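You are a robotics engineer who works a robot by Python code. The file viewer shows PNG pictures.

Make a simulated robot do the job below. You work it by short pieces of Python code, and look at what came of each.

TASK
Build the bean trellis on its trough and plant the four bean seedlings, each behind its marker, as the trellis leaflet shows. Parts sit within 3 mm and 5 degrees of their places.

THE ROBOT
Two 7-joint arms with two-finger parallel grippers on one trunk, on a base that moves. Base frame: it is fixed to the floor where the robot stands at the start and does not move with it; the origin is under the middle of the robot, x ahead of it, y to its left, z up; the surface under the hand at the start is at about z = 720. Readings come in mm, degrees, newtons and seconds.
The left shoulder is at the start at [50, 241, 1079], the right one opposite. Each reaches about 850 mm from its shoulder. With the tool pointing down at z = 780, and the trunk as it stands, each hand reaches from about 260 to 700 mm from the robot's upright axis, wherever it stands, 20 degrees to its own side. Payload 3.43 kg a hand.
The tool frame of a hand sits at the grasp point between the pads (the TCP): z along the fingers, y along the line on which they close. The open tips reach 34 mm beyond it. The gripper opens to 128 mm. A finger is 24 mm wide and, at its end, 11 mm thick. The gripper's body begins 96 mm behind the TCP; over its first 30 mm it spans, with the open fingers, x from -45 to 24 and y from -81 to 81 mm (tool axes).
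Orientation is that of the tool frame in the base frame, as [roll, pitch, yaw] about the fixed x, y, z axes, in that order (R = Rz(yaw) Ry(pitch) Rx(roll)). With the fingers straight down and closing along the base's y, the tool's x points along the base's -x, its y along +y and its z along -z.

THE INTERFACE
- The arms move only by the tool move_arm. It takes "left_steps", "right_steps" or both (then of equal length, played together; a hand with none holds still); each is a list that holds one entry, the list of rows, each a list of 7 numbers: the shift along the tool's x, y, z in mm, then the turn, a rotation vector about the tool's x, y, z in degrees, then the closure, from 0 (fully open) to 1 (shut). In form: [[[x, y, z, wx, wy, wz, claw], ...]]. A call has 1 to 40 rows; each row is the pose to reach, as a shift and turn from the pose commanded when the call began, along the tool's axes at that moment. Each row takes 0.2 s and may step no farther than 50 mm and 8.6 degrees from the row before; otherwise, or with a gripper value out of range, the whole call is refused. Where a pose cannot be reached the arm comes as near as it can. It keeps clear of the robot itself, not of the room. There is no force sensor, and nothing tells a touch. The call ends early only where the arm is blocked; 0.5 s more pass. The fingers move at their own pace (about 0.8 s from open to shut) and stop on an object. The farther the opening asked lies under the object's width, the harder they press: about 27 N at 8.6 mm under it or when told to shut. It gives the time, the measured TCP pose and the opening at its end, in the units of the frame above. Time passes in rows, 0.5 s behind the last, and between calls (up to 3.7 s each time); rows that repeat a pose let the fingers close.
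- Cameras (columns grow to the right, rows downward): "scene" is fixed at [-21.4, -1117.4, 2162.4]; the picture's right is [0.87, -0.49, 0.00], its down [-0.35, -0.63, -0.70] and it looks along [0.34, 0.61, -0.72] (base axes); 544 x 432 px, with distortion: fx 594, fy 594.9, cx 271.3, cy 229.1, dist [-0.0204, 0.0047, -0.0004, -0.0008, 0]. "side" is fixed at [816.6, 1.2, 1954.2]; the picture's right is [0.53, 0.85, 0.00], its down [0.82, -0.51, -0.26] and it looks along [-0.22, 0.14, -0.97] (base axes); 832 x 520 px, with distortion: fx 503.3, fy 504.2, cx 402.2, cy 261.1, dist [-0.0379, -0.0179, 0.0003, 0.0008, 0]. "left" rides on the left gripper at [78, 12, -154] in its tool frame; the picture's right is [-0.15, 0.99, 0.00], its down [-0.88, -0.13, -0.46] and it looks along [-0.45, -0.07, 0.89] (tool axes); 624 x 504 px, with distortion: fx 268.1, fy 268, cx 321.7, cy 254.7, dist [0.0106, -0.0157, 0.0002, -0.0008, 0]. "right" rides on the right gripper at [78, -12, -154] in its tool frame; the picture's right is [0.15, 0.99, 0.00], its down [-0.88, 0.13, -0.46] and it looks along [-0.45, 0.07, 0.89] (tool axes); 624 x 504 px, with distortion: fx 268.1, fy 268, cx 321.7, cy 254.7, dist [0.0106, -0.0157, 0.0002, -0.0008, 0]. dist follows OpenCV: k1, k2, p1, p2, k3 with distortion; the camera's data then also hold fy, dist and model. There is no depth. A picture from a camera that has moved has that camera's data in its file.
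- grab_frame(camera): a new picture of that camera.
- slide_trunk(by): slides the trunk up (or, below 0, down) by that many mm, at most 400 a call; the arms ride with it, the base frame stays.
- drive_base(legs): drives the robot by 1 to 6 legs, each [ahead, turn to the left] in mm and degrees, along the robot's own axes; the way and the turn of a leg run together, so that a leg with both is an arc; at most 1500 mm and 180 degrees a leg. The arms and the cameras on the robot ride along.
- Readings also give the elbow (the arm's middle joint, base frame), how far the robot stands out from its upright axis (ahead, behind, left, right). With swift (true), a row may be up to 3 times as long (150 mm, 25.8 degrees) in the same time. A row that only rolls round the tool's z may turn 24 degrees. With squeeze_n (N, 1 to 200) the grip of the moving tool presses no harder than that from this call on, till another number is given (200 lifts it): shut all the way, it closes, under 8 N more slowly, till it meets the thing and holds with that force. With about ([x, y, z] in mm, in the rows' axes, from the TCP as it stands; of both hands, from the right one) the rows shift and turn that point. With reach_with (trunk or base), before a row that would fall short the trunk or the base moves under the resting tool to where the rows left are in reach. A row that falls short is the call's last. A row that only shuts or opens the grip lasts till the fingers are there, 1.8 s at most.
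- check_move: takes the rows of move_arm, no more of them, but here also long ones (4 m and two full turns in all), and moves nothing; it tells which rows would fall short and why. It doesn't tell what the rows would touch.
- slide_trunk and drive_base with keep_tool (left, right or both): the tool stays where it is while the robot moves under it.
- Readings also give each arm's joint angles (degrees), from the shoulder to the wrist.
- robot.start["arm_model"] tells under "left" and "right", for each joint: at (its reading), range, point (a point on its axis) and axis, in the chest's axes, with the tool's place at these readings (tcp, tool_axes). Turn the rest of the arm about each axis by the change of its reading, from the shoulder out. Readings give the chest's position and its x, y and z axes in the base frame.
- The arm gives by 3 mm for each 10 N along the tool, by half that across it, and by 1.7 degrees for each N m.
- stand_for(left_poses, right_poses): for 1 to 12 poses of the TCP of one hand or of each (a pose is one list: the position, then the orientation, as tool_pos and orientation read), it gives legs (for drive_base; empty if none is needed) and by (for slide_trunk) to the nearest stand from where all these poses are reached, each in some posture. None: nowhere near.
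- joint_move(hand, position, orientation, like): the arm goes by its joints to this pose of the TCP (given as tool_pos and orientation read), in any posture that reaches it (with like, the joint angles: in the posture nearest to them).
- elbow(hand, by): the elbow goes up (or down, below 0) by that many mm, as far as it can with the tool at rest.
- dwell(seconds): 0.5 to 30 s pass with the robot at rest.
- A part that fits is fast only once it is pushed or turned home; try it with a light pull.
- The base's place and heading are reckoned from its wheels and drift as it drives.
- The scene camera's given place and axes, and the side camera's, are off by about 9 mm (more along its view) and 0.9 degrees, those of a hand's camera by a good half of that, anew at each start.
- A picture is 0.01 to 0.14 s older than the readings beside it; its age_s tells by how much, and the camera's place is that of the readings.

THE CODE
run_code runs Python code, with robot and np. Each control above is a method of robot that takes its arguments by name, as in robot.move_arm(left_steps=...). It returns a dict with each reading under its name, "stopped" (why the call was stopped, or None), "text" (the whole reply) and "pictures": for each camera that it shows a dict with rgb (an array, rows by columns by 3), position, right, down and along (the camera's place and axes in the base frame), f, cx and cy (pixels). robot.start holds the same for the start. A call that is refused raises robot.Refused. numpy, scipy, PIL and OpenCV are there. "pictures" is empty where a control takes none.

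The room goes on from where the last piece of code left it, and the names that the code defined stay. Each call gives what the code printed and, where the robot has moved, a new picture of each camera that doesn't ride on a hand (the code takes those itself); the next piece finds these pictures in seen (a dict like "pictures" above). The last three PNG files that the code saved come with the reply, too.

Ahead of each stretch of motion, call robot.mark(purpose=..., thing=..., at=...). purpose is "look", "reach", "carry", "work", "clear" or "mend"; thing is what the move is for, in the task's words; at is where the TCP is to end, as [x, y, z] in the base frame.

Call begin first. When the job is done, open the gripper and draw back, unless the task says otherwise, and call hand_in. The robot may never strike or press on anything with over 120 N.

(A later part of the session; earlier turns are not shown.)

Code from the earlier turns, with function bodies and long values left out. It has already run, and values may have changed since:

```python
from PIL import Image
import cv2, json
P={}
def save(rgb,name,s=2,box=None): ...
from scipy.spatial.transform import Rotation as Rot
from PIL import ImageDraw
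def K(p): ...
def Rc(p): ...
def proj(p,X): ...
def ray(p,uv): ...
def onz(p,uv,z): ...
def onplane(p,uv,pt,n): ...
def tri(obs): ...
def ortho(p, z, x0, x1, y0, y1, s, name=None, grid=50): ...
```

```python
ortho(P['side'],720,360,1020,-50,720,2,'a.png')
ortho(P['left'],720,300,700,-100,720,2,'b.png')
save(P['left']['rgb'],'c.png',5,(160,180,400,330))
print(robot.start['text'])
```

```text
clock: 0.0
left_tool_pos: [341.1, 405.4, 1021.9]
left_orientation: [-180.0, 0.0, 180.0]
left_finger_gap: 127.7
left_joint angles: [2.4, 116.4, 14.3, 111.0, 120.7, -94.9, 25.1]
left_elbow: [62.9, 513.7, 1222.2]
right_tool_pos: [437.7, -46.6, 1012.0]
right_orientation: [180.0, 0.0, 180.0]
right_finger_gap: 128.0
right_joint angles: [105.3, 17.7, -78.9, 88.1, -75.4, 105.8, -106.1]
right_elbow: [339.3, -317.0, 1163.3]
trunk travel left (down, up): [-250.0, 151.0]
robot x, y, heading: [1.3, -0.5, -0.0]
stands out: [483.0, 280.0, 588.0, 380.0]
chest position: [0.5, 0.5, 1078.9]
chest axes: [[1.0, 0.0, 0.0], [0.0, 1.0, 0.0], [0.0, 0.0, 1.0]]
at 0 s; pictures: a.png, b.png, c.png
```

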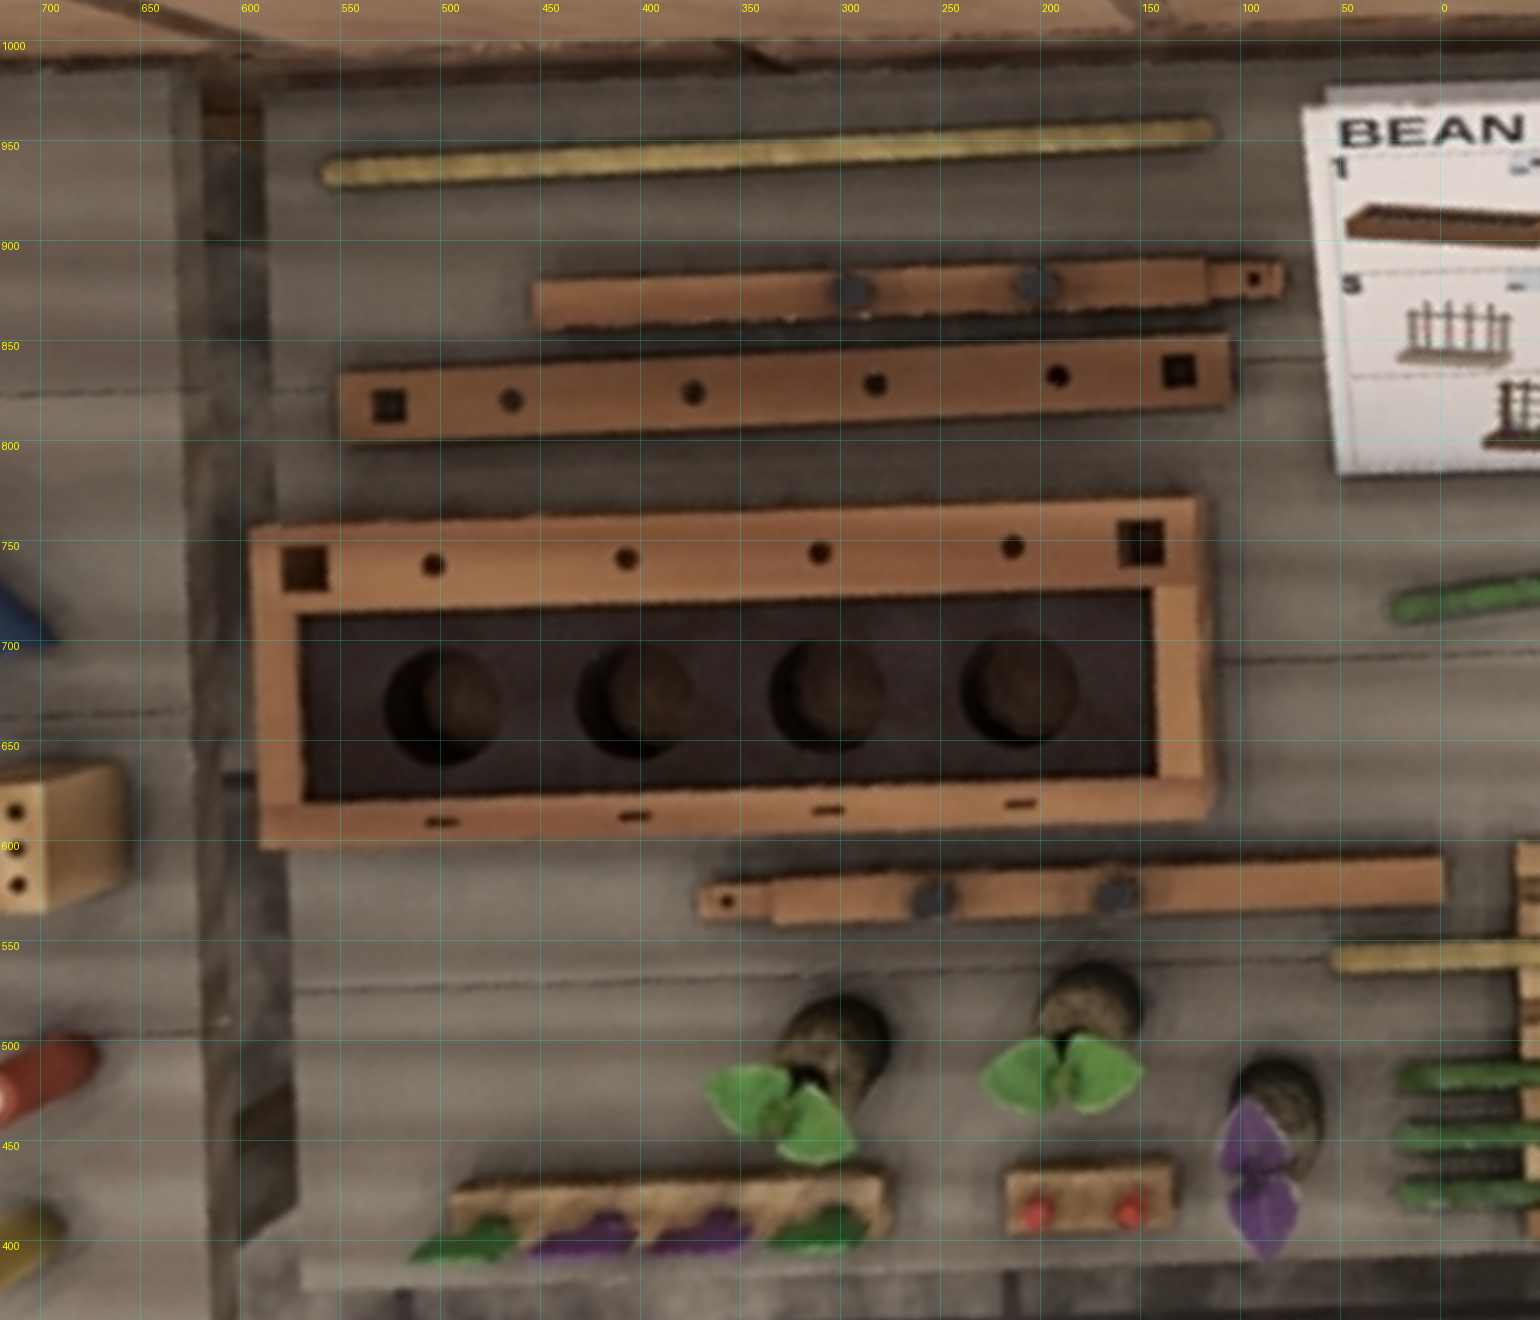

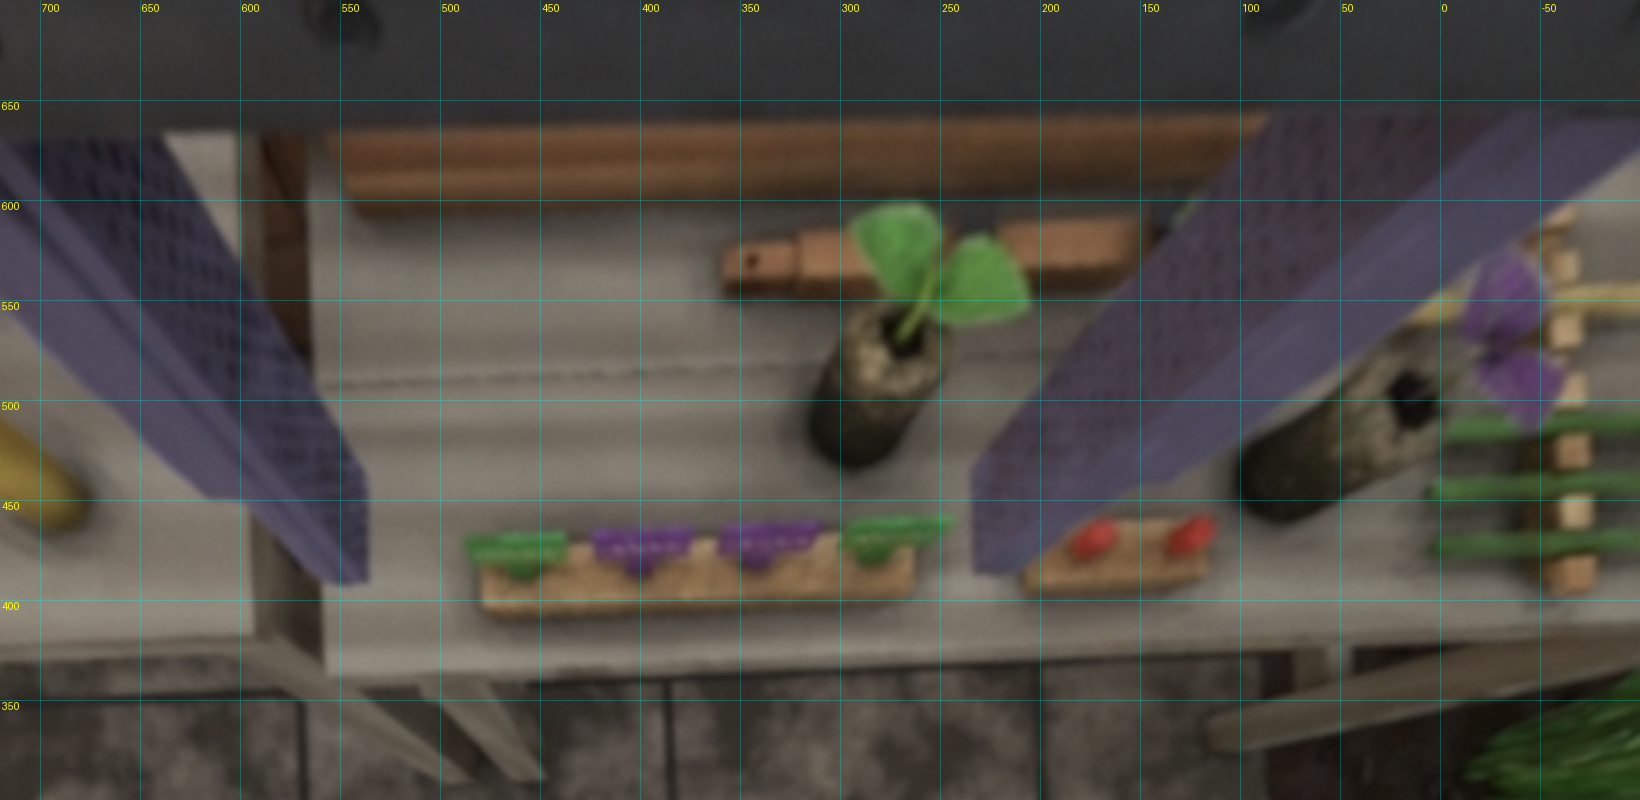

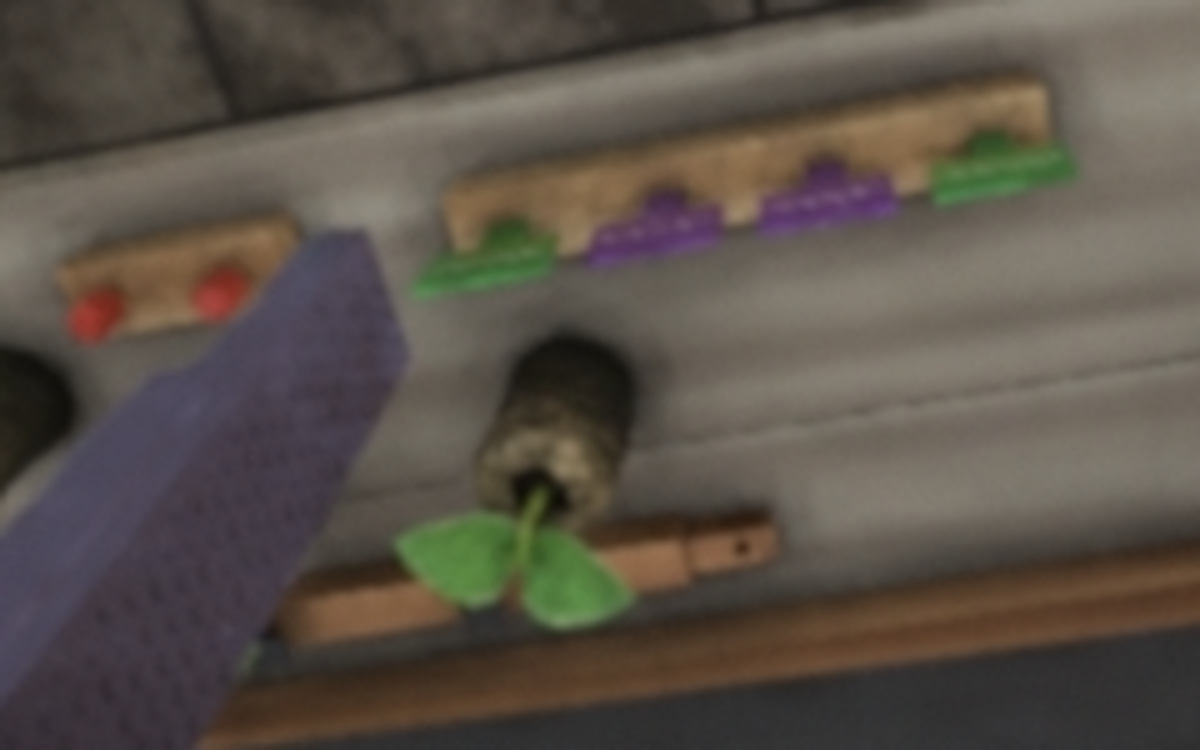

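```python
save(P['scene']['rgb'],'a.png',4,(0,170,300,432))
save(P['side']['rgb'],'b.png',4,(120,60,420,330))
save(P['left']['rgb'],'c.png',4,(0,0,300,220))
```

```text
at 0 s; pictures: a.png, b.png, c.png
```

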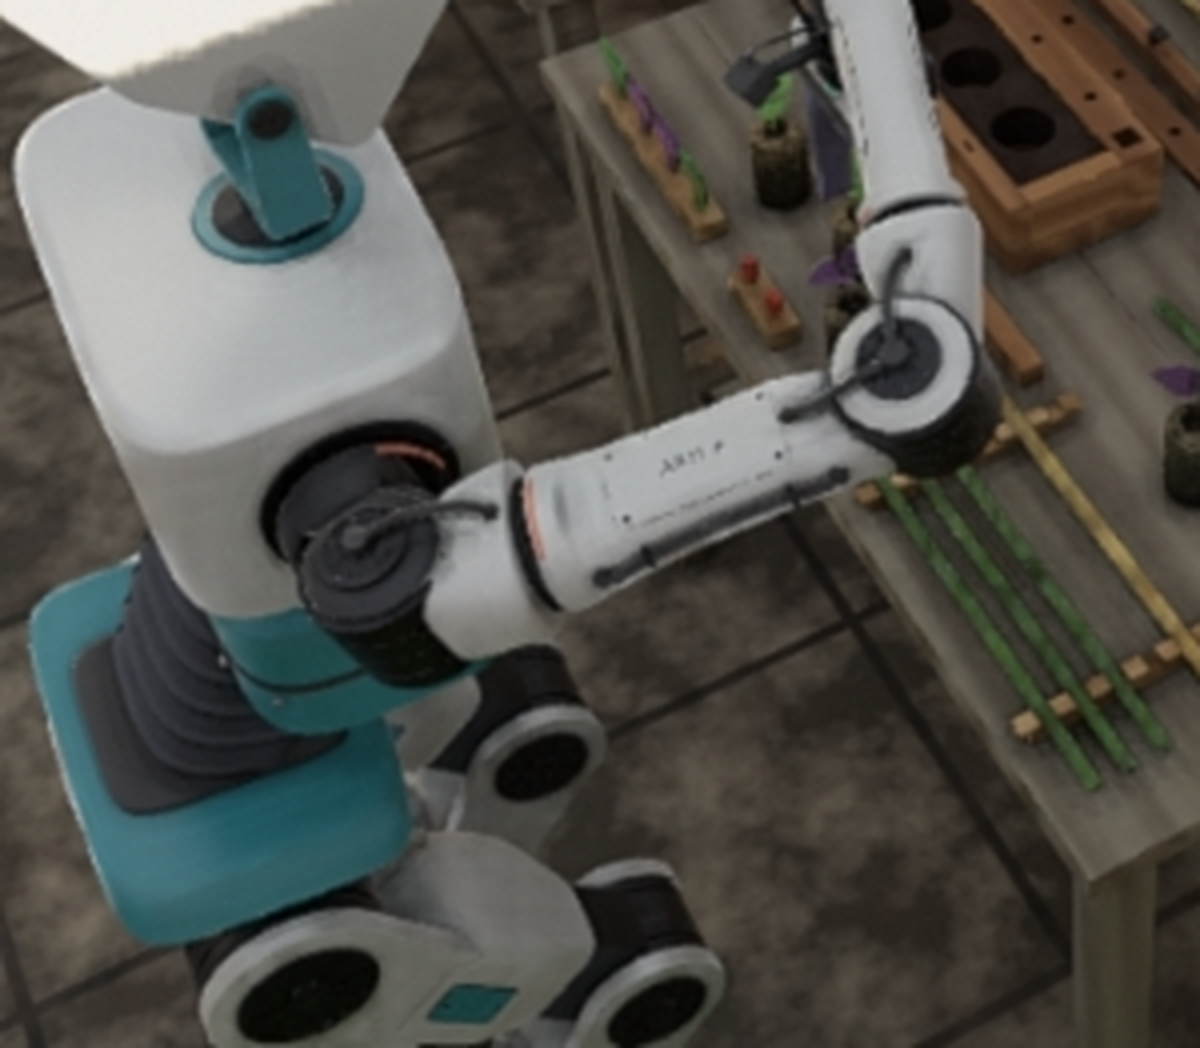

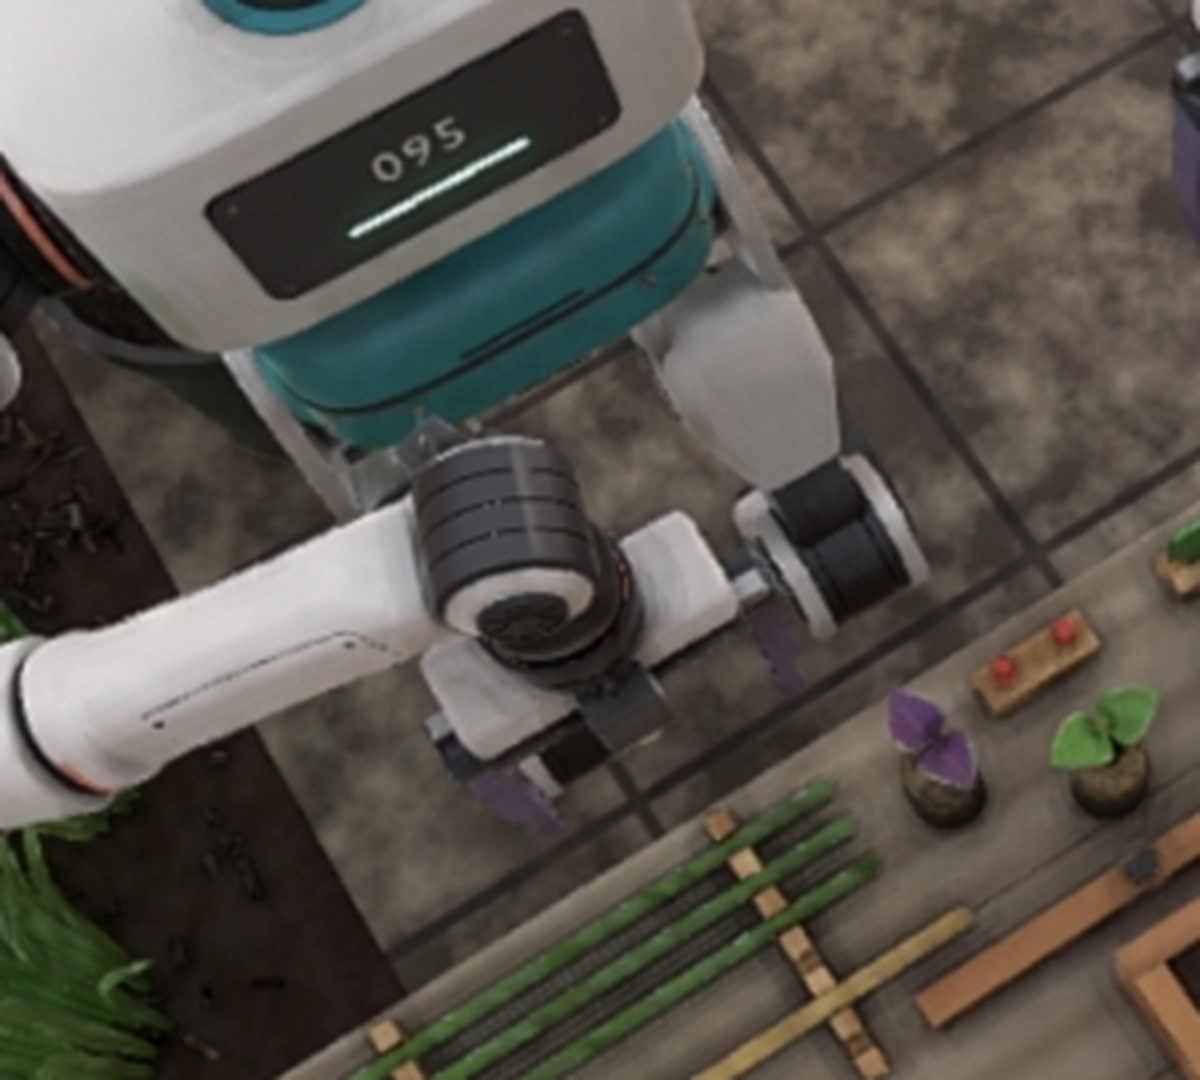

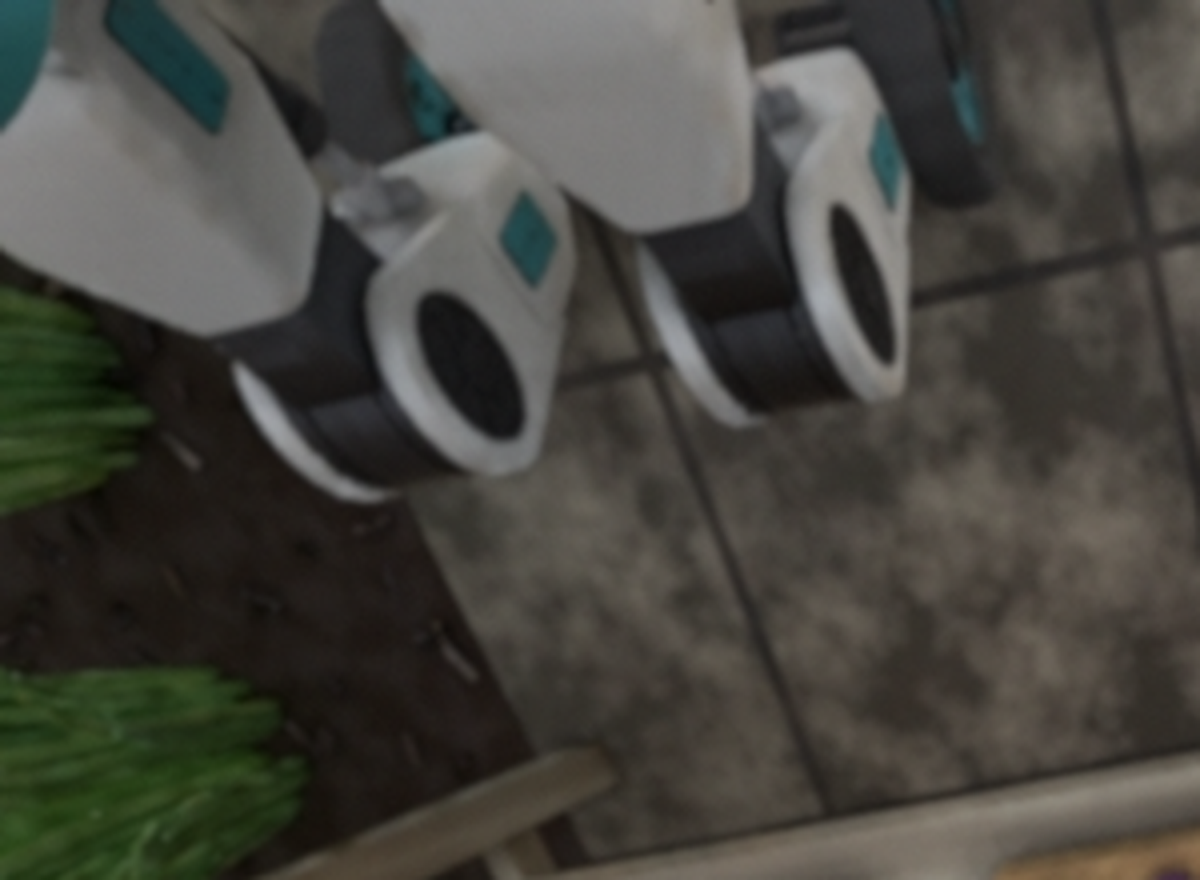

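```python
print('left knee',tri([(P['side'],(351,203)),(P['left'],(224,98)),(P['right'],(440,52))]))
print('right knee hub',tri([(P['scene'],(164,422)),(P['side'],(255,256))]))
print('teal front right corner',tri([(P['scene'],(95,346)),(P['side'],(200,163))]))
print('chest front right top',tri([(P['scene'],(113,251)),(P['side'],(137,106))]))
print('table corner FL',tri([(P['scene'],(136,186)),(P['side'],(494,140)),(P['left'],(415,169))]))
print('table corner FR',tri([(P['scene'],(271,389)),(P['side'],(173.5,340)),(P['right'],(86.5,111))]))
print('leaflet TL',tri([(P['scene'],(345,158.5)),(P['side'],(461,436.5))]))
print('leaflet BL',tri([(P['scene'],(302.7,233)),(P['side'],(412.5,373))]))
print('leaflet BR',tri([(P['scene'],(380,319.5)),(P['side'],(261,475))]))
print('socket R',tri([(P['scene'],(281.5,204)),(P['side'],(439,338.5))]))
print('socket L',tri([(P['scene'],(226.8,143.6)),(P['side'],(572.5,247))]))
AM=robot.start['arm_model']
class Arm:
    def __init__(s,h):
        m=AM[h]; s.q0=np.array(m['at']); s.rng=np.array(m['range']); s.pt=np.array(m['point']); s.ax=np.array(m['axis']); s.ax/=np.linalg.norm(s.ax,axis=1)[:,None]
        s.tcp=np.array(m['tcp']); s.R0=np.array(m['tool_axes']).T
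    def fk(s,q,full=False):
        R=np.eye(3); t=np.zeros(3); pts=[]; axs=[]
        for i in range(7):
            pts.append(R@s.pt[i]+t); axs.append(R@s.ax[i])
            a=np.radians(q[i]-s.q0[i]); k=s.ax[i]; Kx=np.array([[0,-k[2],k[1]],[k[2],0,-k[0]],[-k[1],k[0],0]])
            Ri=np.eye(3)+np.sin(a)*Kx+(1-np.cos(a))*Kx@Kx
            t=R@(s.pt[i]-Ri@s.pt[i])+t; R=R@Ri
        if full: return R@s.tcp+t,R@s.R0,np.array(pts),np.array(axs)
        return R@s.tcp+t,R@s.R0
    def ik(s,p,R,q,it=60,margin=2):
        q=np.array(q,float)
        for _ in range(it):
            pp,RR,pts,axs=s.fk(q,True)
            e=np.r_[p-pp,200*Rot.from_matrix(R@RR.T).as_rotvec()]
            if np.linalg.norm(e)<0.2: break
            J=np.r_[np.cross(axs,pp-pts).T,200*axs.T]
            act=np.ones(7)
            for k in range(3):
                Ja=J*act; dq=np.degrees(Ja.T@np.linalg.solve(Ja@Ja.T+100*np.eye(6),e))
                bad=((q<=s.rng[:,0]+margin+1e-6)&(dq<0))|((q>=s.rng[:,1]-margin-1e-6)&(dq>0))
                if not bad.any(): break
                act[bad]=0
            m=np.abs(dq).max()
            if m>15: dq*=15/m
            q=np.clip(q+dq,s.rng[:,0]+margin,s.rng[:,1]-margin)
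        return q,np.linalg.norm(e)
ARM={h:Arm(h) for h in ('left','right')}
for h in ARM: print(ARM[h].fk(np.zeros(7),True))
```

```text
left knee (array([193. , 186.5, 403.1]), [array([-0.9, -3.8]), array([1.8, 2. ]), array([-4.1,  3.2])])
right knee hub (array([ 134.9, -166.4,  305.3]), [array([8.5, 2. ]), array([ 0.7, -8.4])])
teal front right corner (array([  19.4, -120.8,  776.1]), [array([10.9,  3.9]), array([  0.5, -12.1])])
chest front right top (array([ 111.8, -141.4, 1142.9]), [array([2.6, 1.3]), array([ 0.1, -3.6])])
table corner FL (array([361.1, 578. , 684.2]), [array([ 3.7, -0.8]), array([-3., -0.]), array([ 5.6, -5.8])])
table corner FR (array([ 393.3, -410.7,  699.1]), [array([ 6.7, -1.1]), array([ 0.1, -3.6]), array([ 1.3, -6.7])])
leaflet TL (array([926.9,  64.5, 951.3]), [array([4.5, 0.1]), array([ 0.2, -8. ])])
leaflet BL (array([773.4,  59. , 686.8]), [array([3.6, 0.4]), array([ 0.4, -5.1])])
leaflet BR (array([ 785.2, -368.4,  697.6]), [array([ 4.2, -0.1]), array([ 0.8, -5.7])])
socket R (array([741.2, 151.7, 761.2]), [array([3.5, 0.6]), array([ 0.4, -5.3])])
socket L (array([729.7, 562. , 746.5]), [array([2.3, 0.9]), array([ 0.5, -3.7])])
(array([  50. ,  241.2, -846.1]), array([[-1., -0., -0.],
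       [-0.,  1.,  0.],
       [ 0.,  0., -1.]]), array([[  50. ,  176.7,    0. ],
       [  50. ,  241.1,    0. ],
       [  50. ,  241.1,  -93. ],
       [  70. ,  241.1, -310. ],
       [  50.1,  241.1, -406. ],
       [  50.1,  241.1, -610.1],
       [  50. ,  241.2, -665.1]]), array([[ 0., -1.,  0.],
       [ 1.,  0.,  0.],
       [-0., -0.,  1.],
       [ 0., -1., -0.],
       [-0., -0.,  1.],
       [ 0., -1., -0.],
       [ 0., -0.,  1.]]))
(array([  49.9, -241. , -845.9]), array([[-1., -0., -0.],
       [-0.,  1.,  0.],
       [ 0.,  0., -1.]]), array([[  50. , -176.8,    0. ],
       [  50. , -241.2,    0. ],
       [  50. , -241.1,  -93. ],
       [  69.9, -241.1, -309.9],
       [  49.9, -241.1, -405.9],
       [  49.9, -241. , -609.9],
       [  49.9, -241. , -664.9]]), array([[ 0., -1.,  0.],
       [-1.,  0.,  0.],
       [ 0.,  0., -1.],
       [ 0., -1., -0.],
       [-0.,  0., -1.],
       [ 0., -1., -0.],
       [-0.,  0., -1.]]))
at 0 s; pictures: none, as the robot has not moved
```

```python
from scipy.spatial.transform import Slerp
from scipy.interpolate import PchipInterpolator
def U(v): v=np.asarray(v,float); return v/np.linalg.norm(v)
def mk(z,x):
    z=U(z); x=np.asarray(x,float); x=U(x-z*(x@z)); return np.column_stack([x,np.cross(z,x),z])
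def RV(v): return Rot.from_rotvec(np.radians(np.asarray(v,float))).as_matrix()
def rpy(o): return Rot.from_euler('xyz',o,degrees=True).as_matrix()
def torpy(R): return Rot.from_matrix(R).as_euler('xyz',degrees=True)
def rv(R): return np.degrees(Rot.from_matrix(R).as_rotvec())
S={'r':robot.start,'ep':0}
def meas(h,r=None):
    r=r or S['r']; return np.array(r[h+'_tool_pos'],float),rpy(r[h+'_orientation'])
CMD={h:meas(h) for h in ('left','right')}; GRIP={'left':0.,'right':0.}
LOG=[]
def upd(r):
    S['r']=dict(S['r'],**{k:v for k,v in r.items() if k!='pictures'}); LOG.append({k:v for k,v in r.items() if k!='pictures'})
def G(gap): return float(np.clip(1-gap/128.,0,1))
def path(h,wps,v=40,w=7,n=None,ease=True,start=None):
    # wps: (pos,R,grip or None); smooth path through them, returns list of (p,R,g)
    p0,R0=start[:2] if start else CMD[h]; g0=start[2] if start else GRIP[h]
    ps=[p0]; Rs=[R0]; gs=[g0]
    for p,R,g in wps:
        ps.append(np.array(p if p is not None else ps[-1],float)); Rs.append(R if R is not None else Rs[-1]); gs.append(g if g is not None else gs[-1])
    d=[max(np.linalg.norm(ps[i+1]-ps[i])/v,np.linalg.norm(rv(Rs[i].T@Rs[i+1]))/w,0.05) for i in range(len(wps))]
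    t=np.r_[0,np.cumsum(d)]
    fp=PchipInterpolator(t,np.array(ps)); fr=Slerp(t,Rot.from_matrix(np.array(Rs)))
    N=n or max(1,int(np.ceil(t[-1]+(1.0 if ease and t[-1]>1 else 0))))
    while True:
        if ease and N>=4:
            sp=np.ones(N); sp[0]=0.6; sp[-1]=0.4
            if N>=8: sp[-2]=0.8
        else: sp=np.ones(N)
        s=np.clip(np.cumsum(sp)/sp.sum()*t[-1],0,t[-1])
        out=[(fp(x),fr(x).as_matrix(),float(np.interp(x,t,gs))) for x in s]
        pr=[(p0,R0)]+[o[:2] for o in out]
        ok=all(np.linalg.norm(pr[i+1][0]-pr[i][0])<49 and np.linalg.norm(rv(pr[i][1].T@pr[i+1][1]))<8.4 for i in range(N))
        if ok: return out
        N+=1
def rows(h,seq):
    p0,R0=CMD[h]
    return [[*map(float,R0.T@(p-p0)),*map(float,rv(R0.T@R)),float(g)] for p,R,g in seq]
def pad(a,h,n): 
    last=a[-1] if a else (CMD[h][0],CMD[h][1],GRIP[h]); return list(a)+[last]*(n-len(a))
def status(hs=('left','right')):
    r=S['r']
    for h in hs:
        p,R=meas(h); print(h,'tcp',p,'err',p-CMD[h][0],'rot err',np.round(rv(R@CMD[h][1].T),2).tolist(),'gap',r[h+'_finger_gap'],'q',r[h+'_joint angles'],'elb',r[h+'_elbow'])
    print('t',r['clock'],'chest',r['chest position'],'base',r['robot x, y, heading'])
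def check(left=None,right=None):
    kw={}; n=max(len(left or []),len(right or []))
    if left: kw['left_steps']=[rows('left',pad(left,'left',n))]
    if right: kw['right_steps']=[rows('right',pad(right,'right',n))]
    r=robot.check_move(**kw); print(r['text']); return r
def run(left=None,right=None,quiet=False,**extra):
    n=max(len(left or []),len(right or [])); seqs={}
    if left: seqs['left']=pad(left,'left',n)
    if right: seqs['right']=pad(right,'right',n)
    for i in range(0,n,40):
        kw={h+'_steps':[rows(h,s[i:i+40])] for h,s in seqs.items()}
        r=robot.move_arm(**kw,**extra); upd(r)
        for h,s in seqs.items():
            e=s[i:i+40][-1]; CMD[h]=(e[0].copy(),e[1].copy()); GRIP[h]=e[2]
        if r['stopped']:
            print('STOPPED',r['text'])
            for h in seqs: CMD[h]=meas(h)
            return False
    if not quiet: status(tuple(seqs))
    return True
PICS=[]
def snap(c,name=None,s=2,box=None):
    r=robot.grab_frame(camera=c); p=dict(r['pictures'][c]); p['cam']=c; p['ep']=S['ep']; p['id']=len(PICS)
    p['tool']={h:meas(h) for h in ('left','right')}; p['cmd']={h:(CMD[h][0].copy(),CMD[h][1].copy()) for h in CMD}; p['gap']={h:S['r'][h+'_finger_gap'] for h in CMD}; p['state']=dict(S['r'])
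    p['raw']={k:np.array(p[k],float) for k in ('position','right','down','along')}
    PICS.append(p)
    if name: save(p['rgb'],name,s,box)
    return p
for c in ['scene','side','left','right']: snap(c)
a=np.radians(43)
Rlook=RV([0,0,1.6])@mk([np.cos(a),0,-np.sin(a)],[0,0,-1])
seq=path('right',[([760,-145,945],Rlook,0)])
print(len(seq)); check(right=seq)
Rb=mk([0,0,-1],[0,1,0])
print(robot.stand_for(left_poses=[[875,330,755,*torpy(Rb)]])['text'])
print(robot.stand_for(left_poses=[[875,330,755,*torpy(Rb)],[945,335,755,*torpy(Rb)]],right_poses=[[578,110,755,*torpy(mk([0,0,-1],[0,-1,0]))]])['text'])
```

```text
10
every row is in reach
legs: [[0.0, 56.3], [270.4, 0.0], [0.0, -116.3]]
by: -100.0
legs: None
by: None
at 0 s; pictures: scene, side
```

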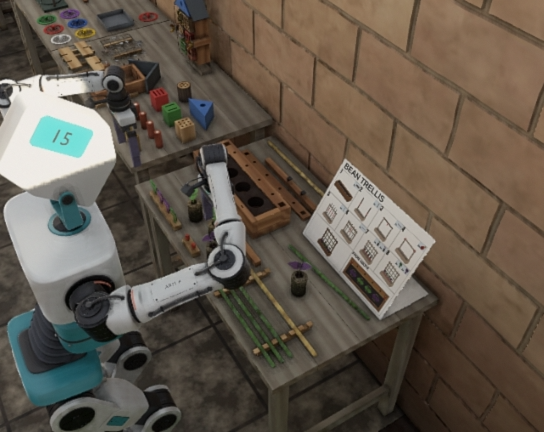

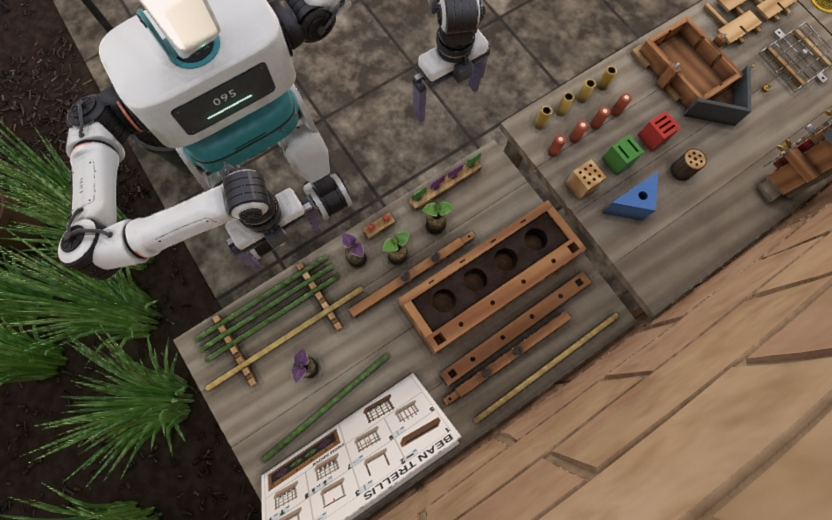

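```python
robot.mark(purpose='look',thing='trellis leaflet',at=[760,-145,945])
a=np.radians(62)
Rm=RV([0,0,1])@mk([np.cos(a),0,-np.sin(a)],[0,0,-1])
run(right=path('right',[([600,-90,995],Rm,0)]))
p=snap('right','a.png',2); snap('side'); snap('scene')
run(right=path('right',[([760,-145,945],Rlook,0)]))
p=snap('right','b.png',3,(60,0,580,350)); snap('side'); snap('scene')
for p in PICS:
    if p['cam'] in CMD:
        t,R=p['tool'][p['cam']]; print(p['id'],p['cam'],R.T@(p['position']-t),np.round(rv(R.T@Rc(p).T),2).tolist())
```

```text
right tcp [600.8 -89.6 995.1] err [0.8 0.4 0.1] rot err [0.09, 0.1, 0.05] gap 128.0 q [105.1, 23.0, -89.2, 83.7, -101.0, 84.1, -119.8] elb [332.3, -344.8, 1159.7]
t 1.8 chest [0.5, 0.6, 1079.0] base [1.3, -0.5, -0.0]
right tcp [ 762.1 -143.3  945.4] err [2.1 1.7 0.4] rot err [0.2, 0.21, 0.22] gap 128.0 q [94.8, 20.0, -93.6, 60.3, -118.4, 55.6, -130.9] elb [345.7, -325.9, 1103.1]
t 3.5 chest [0.5, 0.5, 1079.0] base [1.3, -0.5, -0.0]
2 left [  75.9   12.3 -152.6] [-20.05, -23.28, 96.31]
3 right [  77.3  -10.7 -152.4] [-22.36, -19.16, 79.93]
4 right [  77.8  -11.9 -153.2] [-22.38, -19.35, 79.96]
7 right [  77.7  -12.5 -155.1] [-22.12, -19.3, 80.0]
at 3 s; pictures: scene, side, a.png, b.png
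```

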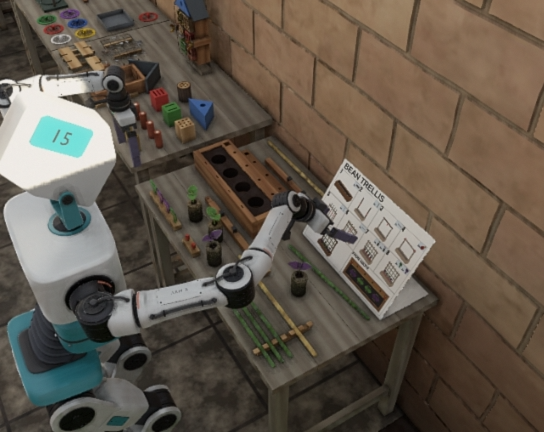

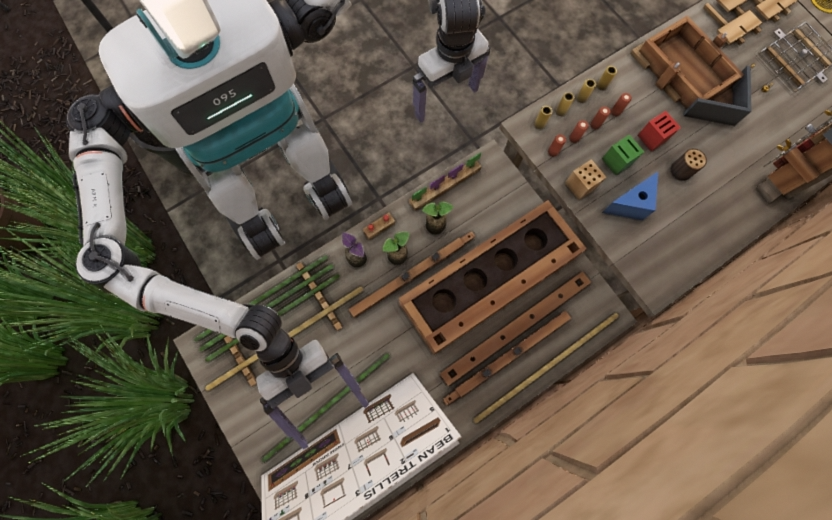

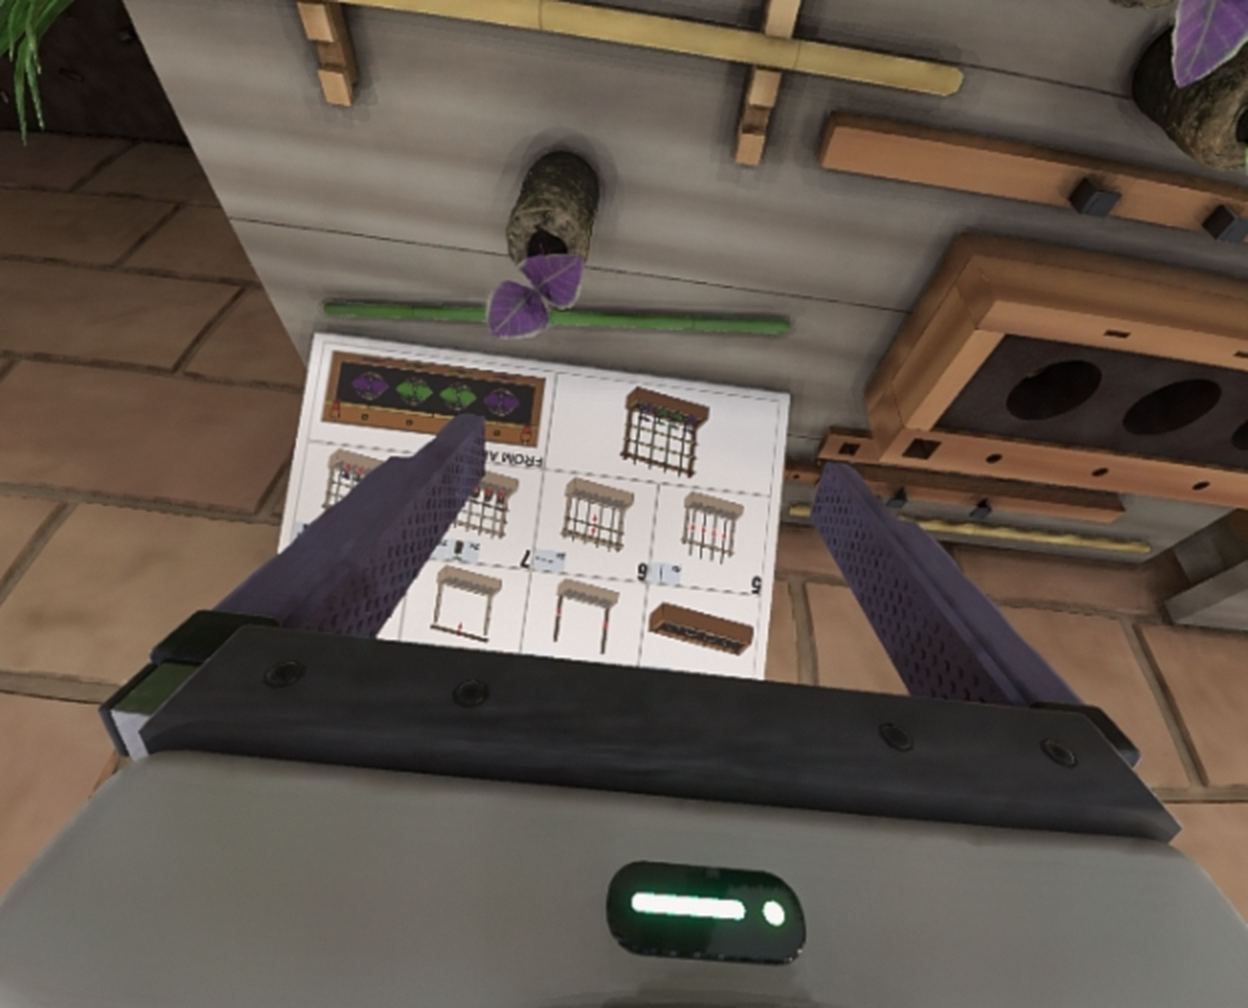

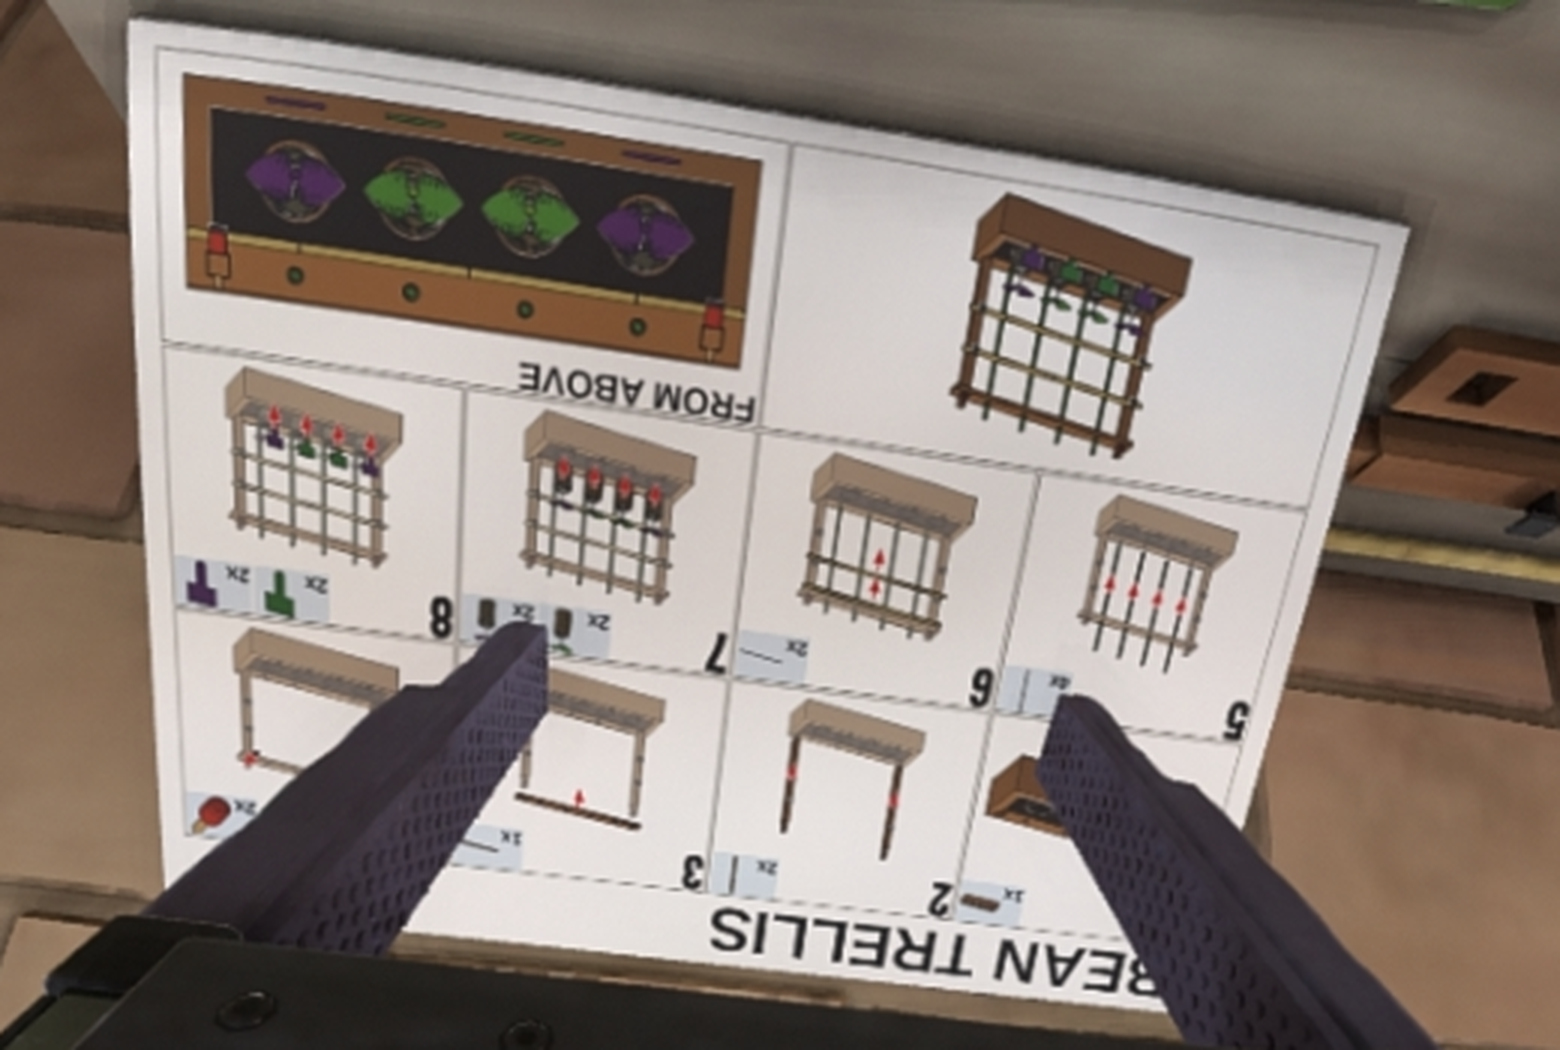

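```python
p=PICS[7]; im=np.rot90(p['rgb'],2)
H,W=im.shape[:2]
def crop_r(box,name,s):
    x0,y0,x1,y1=box; save(np.rot90(p['rgb'][y0:y1,x0:x1],2),name,s)
crop_r((112,15,325,145),'a.png',7)
crop_r((310,50,490,290),'b.png',6)
crop_r((110,115,310,290),'c.png',7)
```

```text
at 3 s; pictures: a.png, b.png, c.png
```

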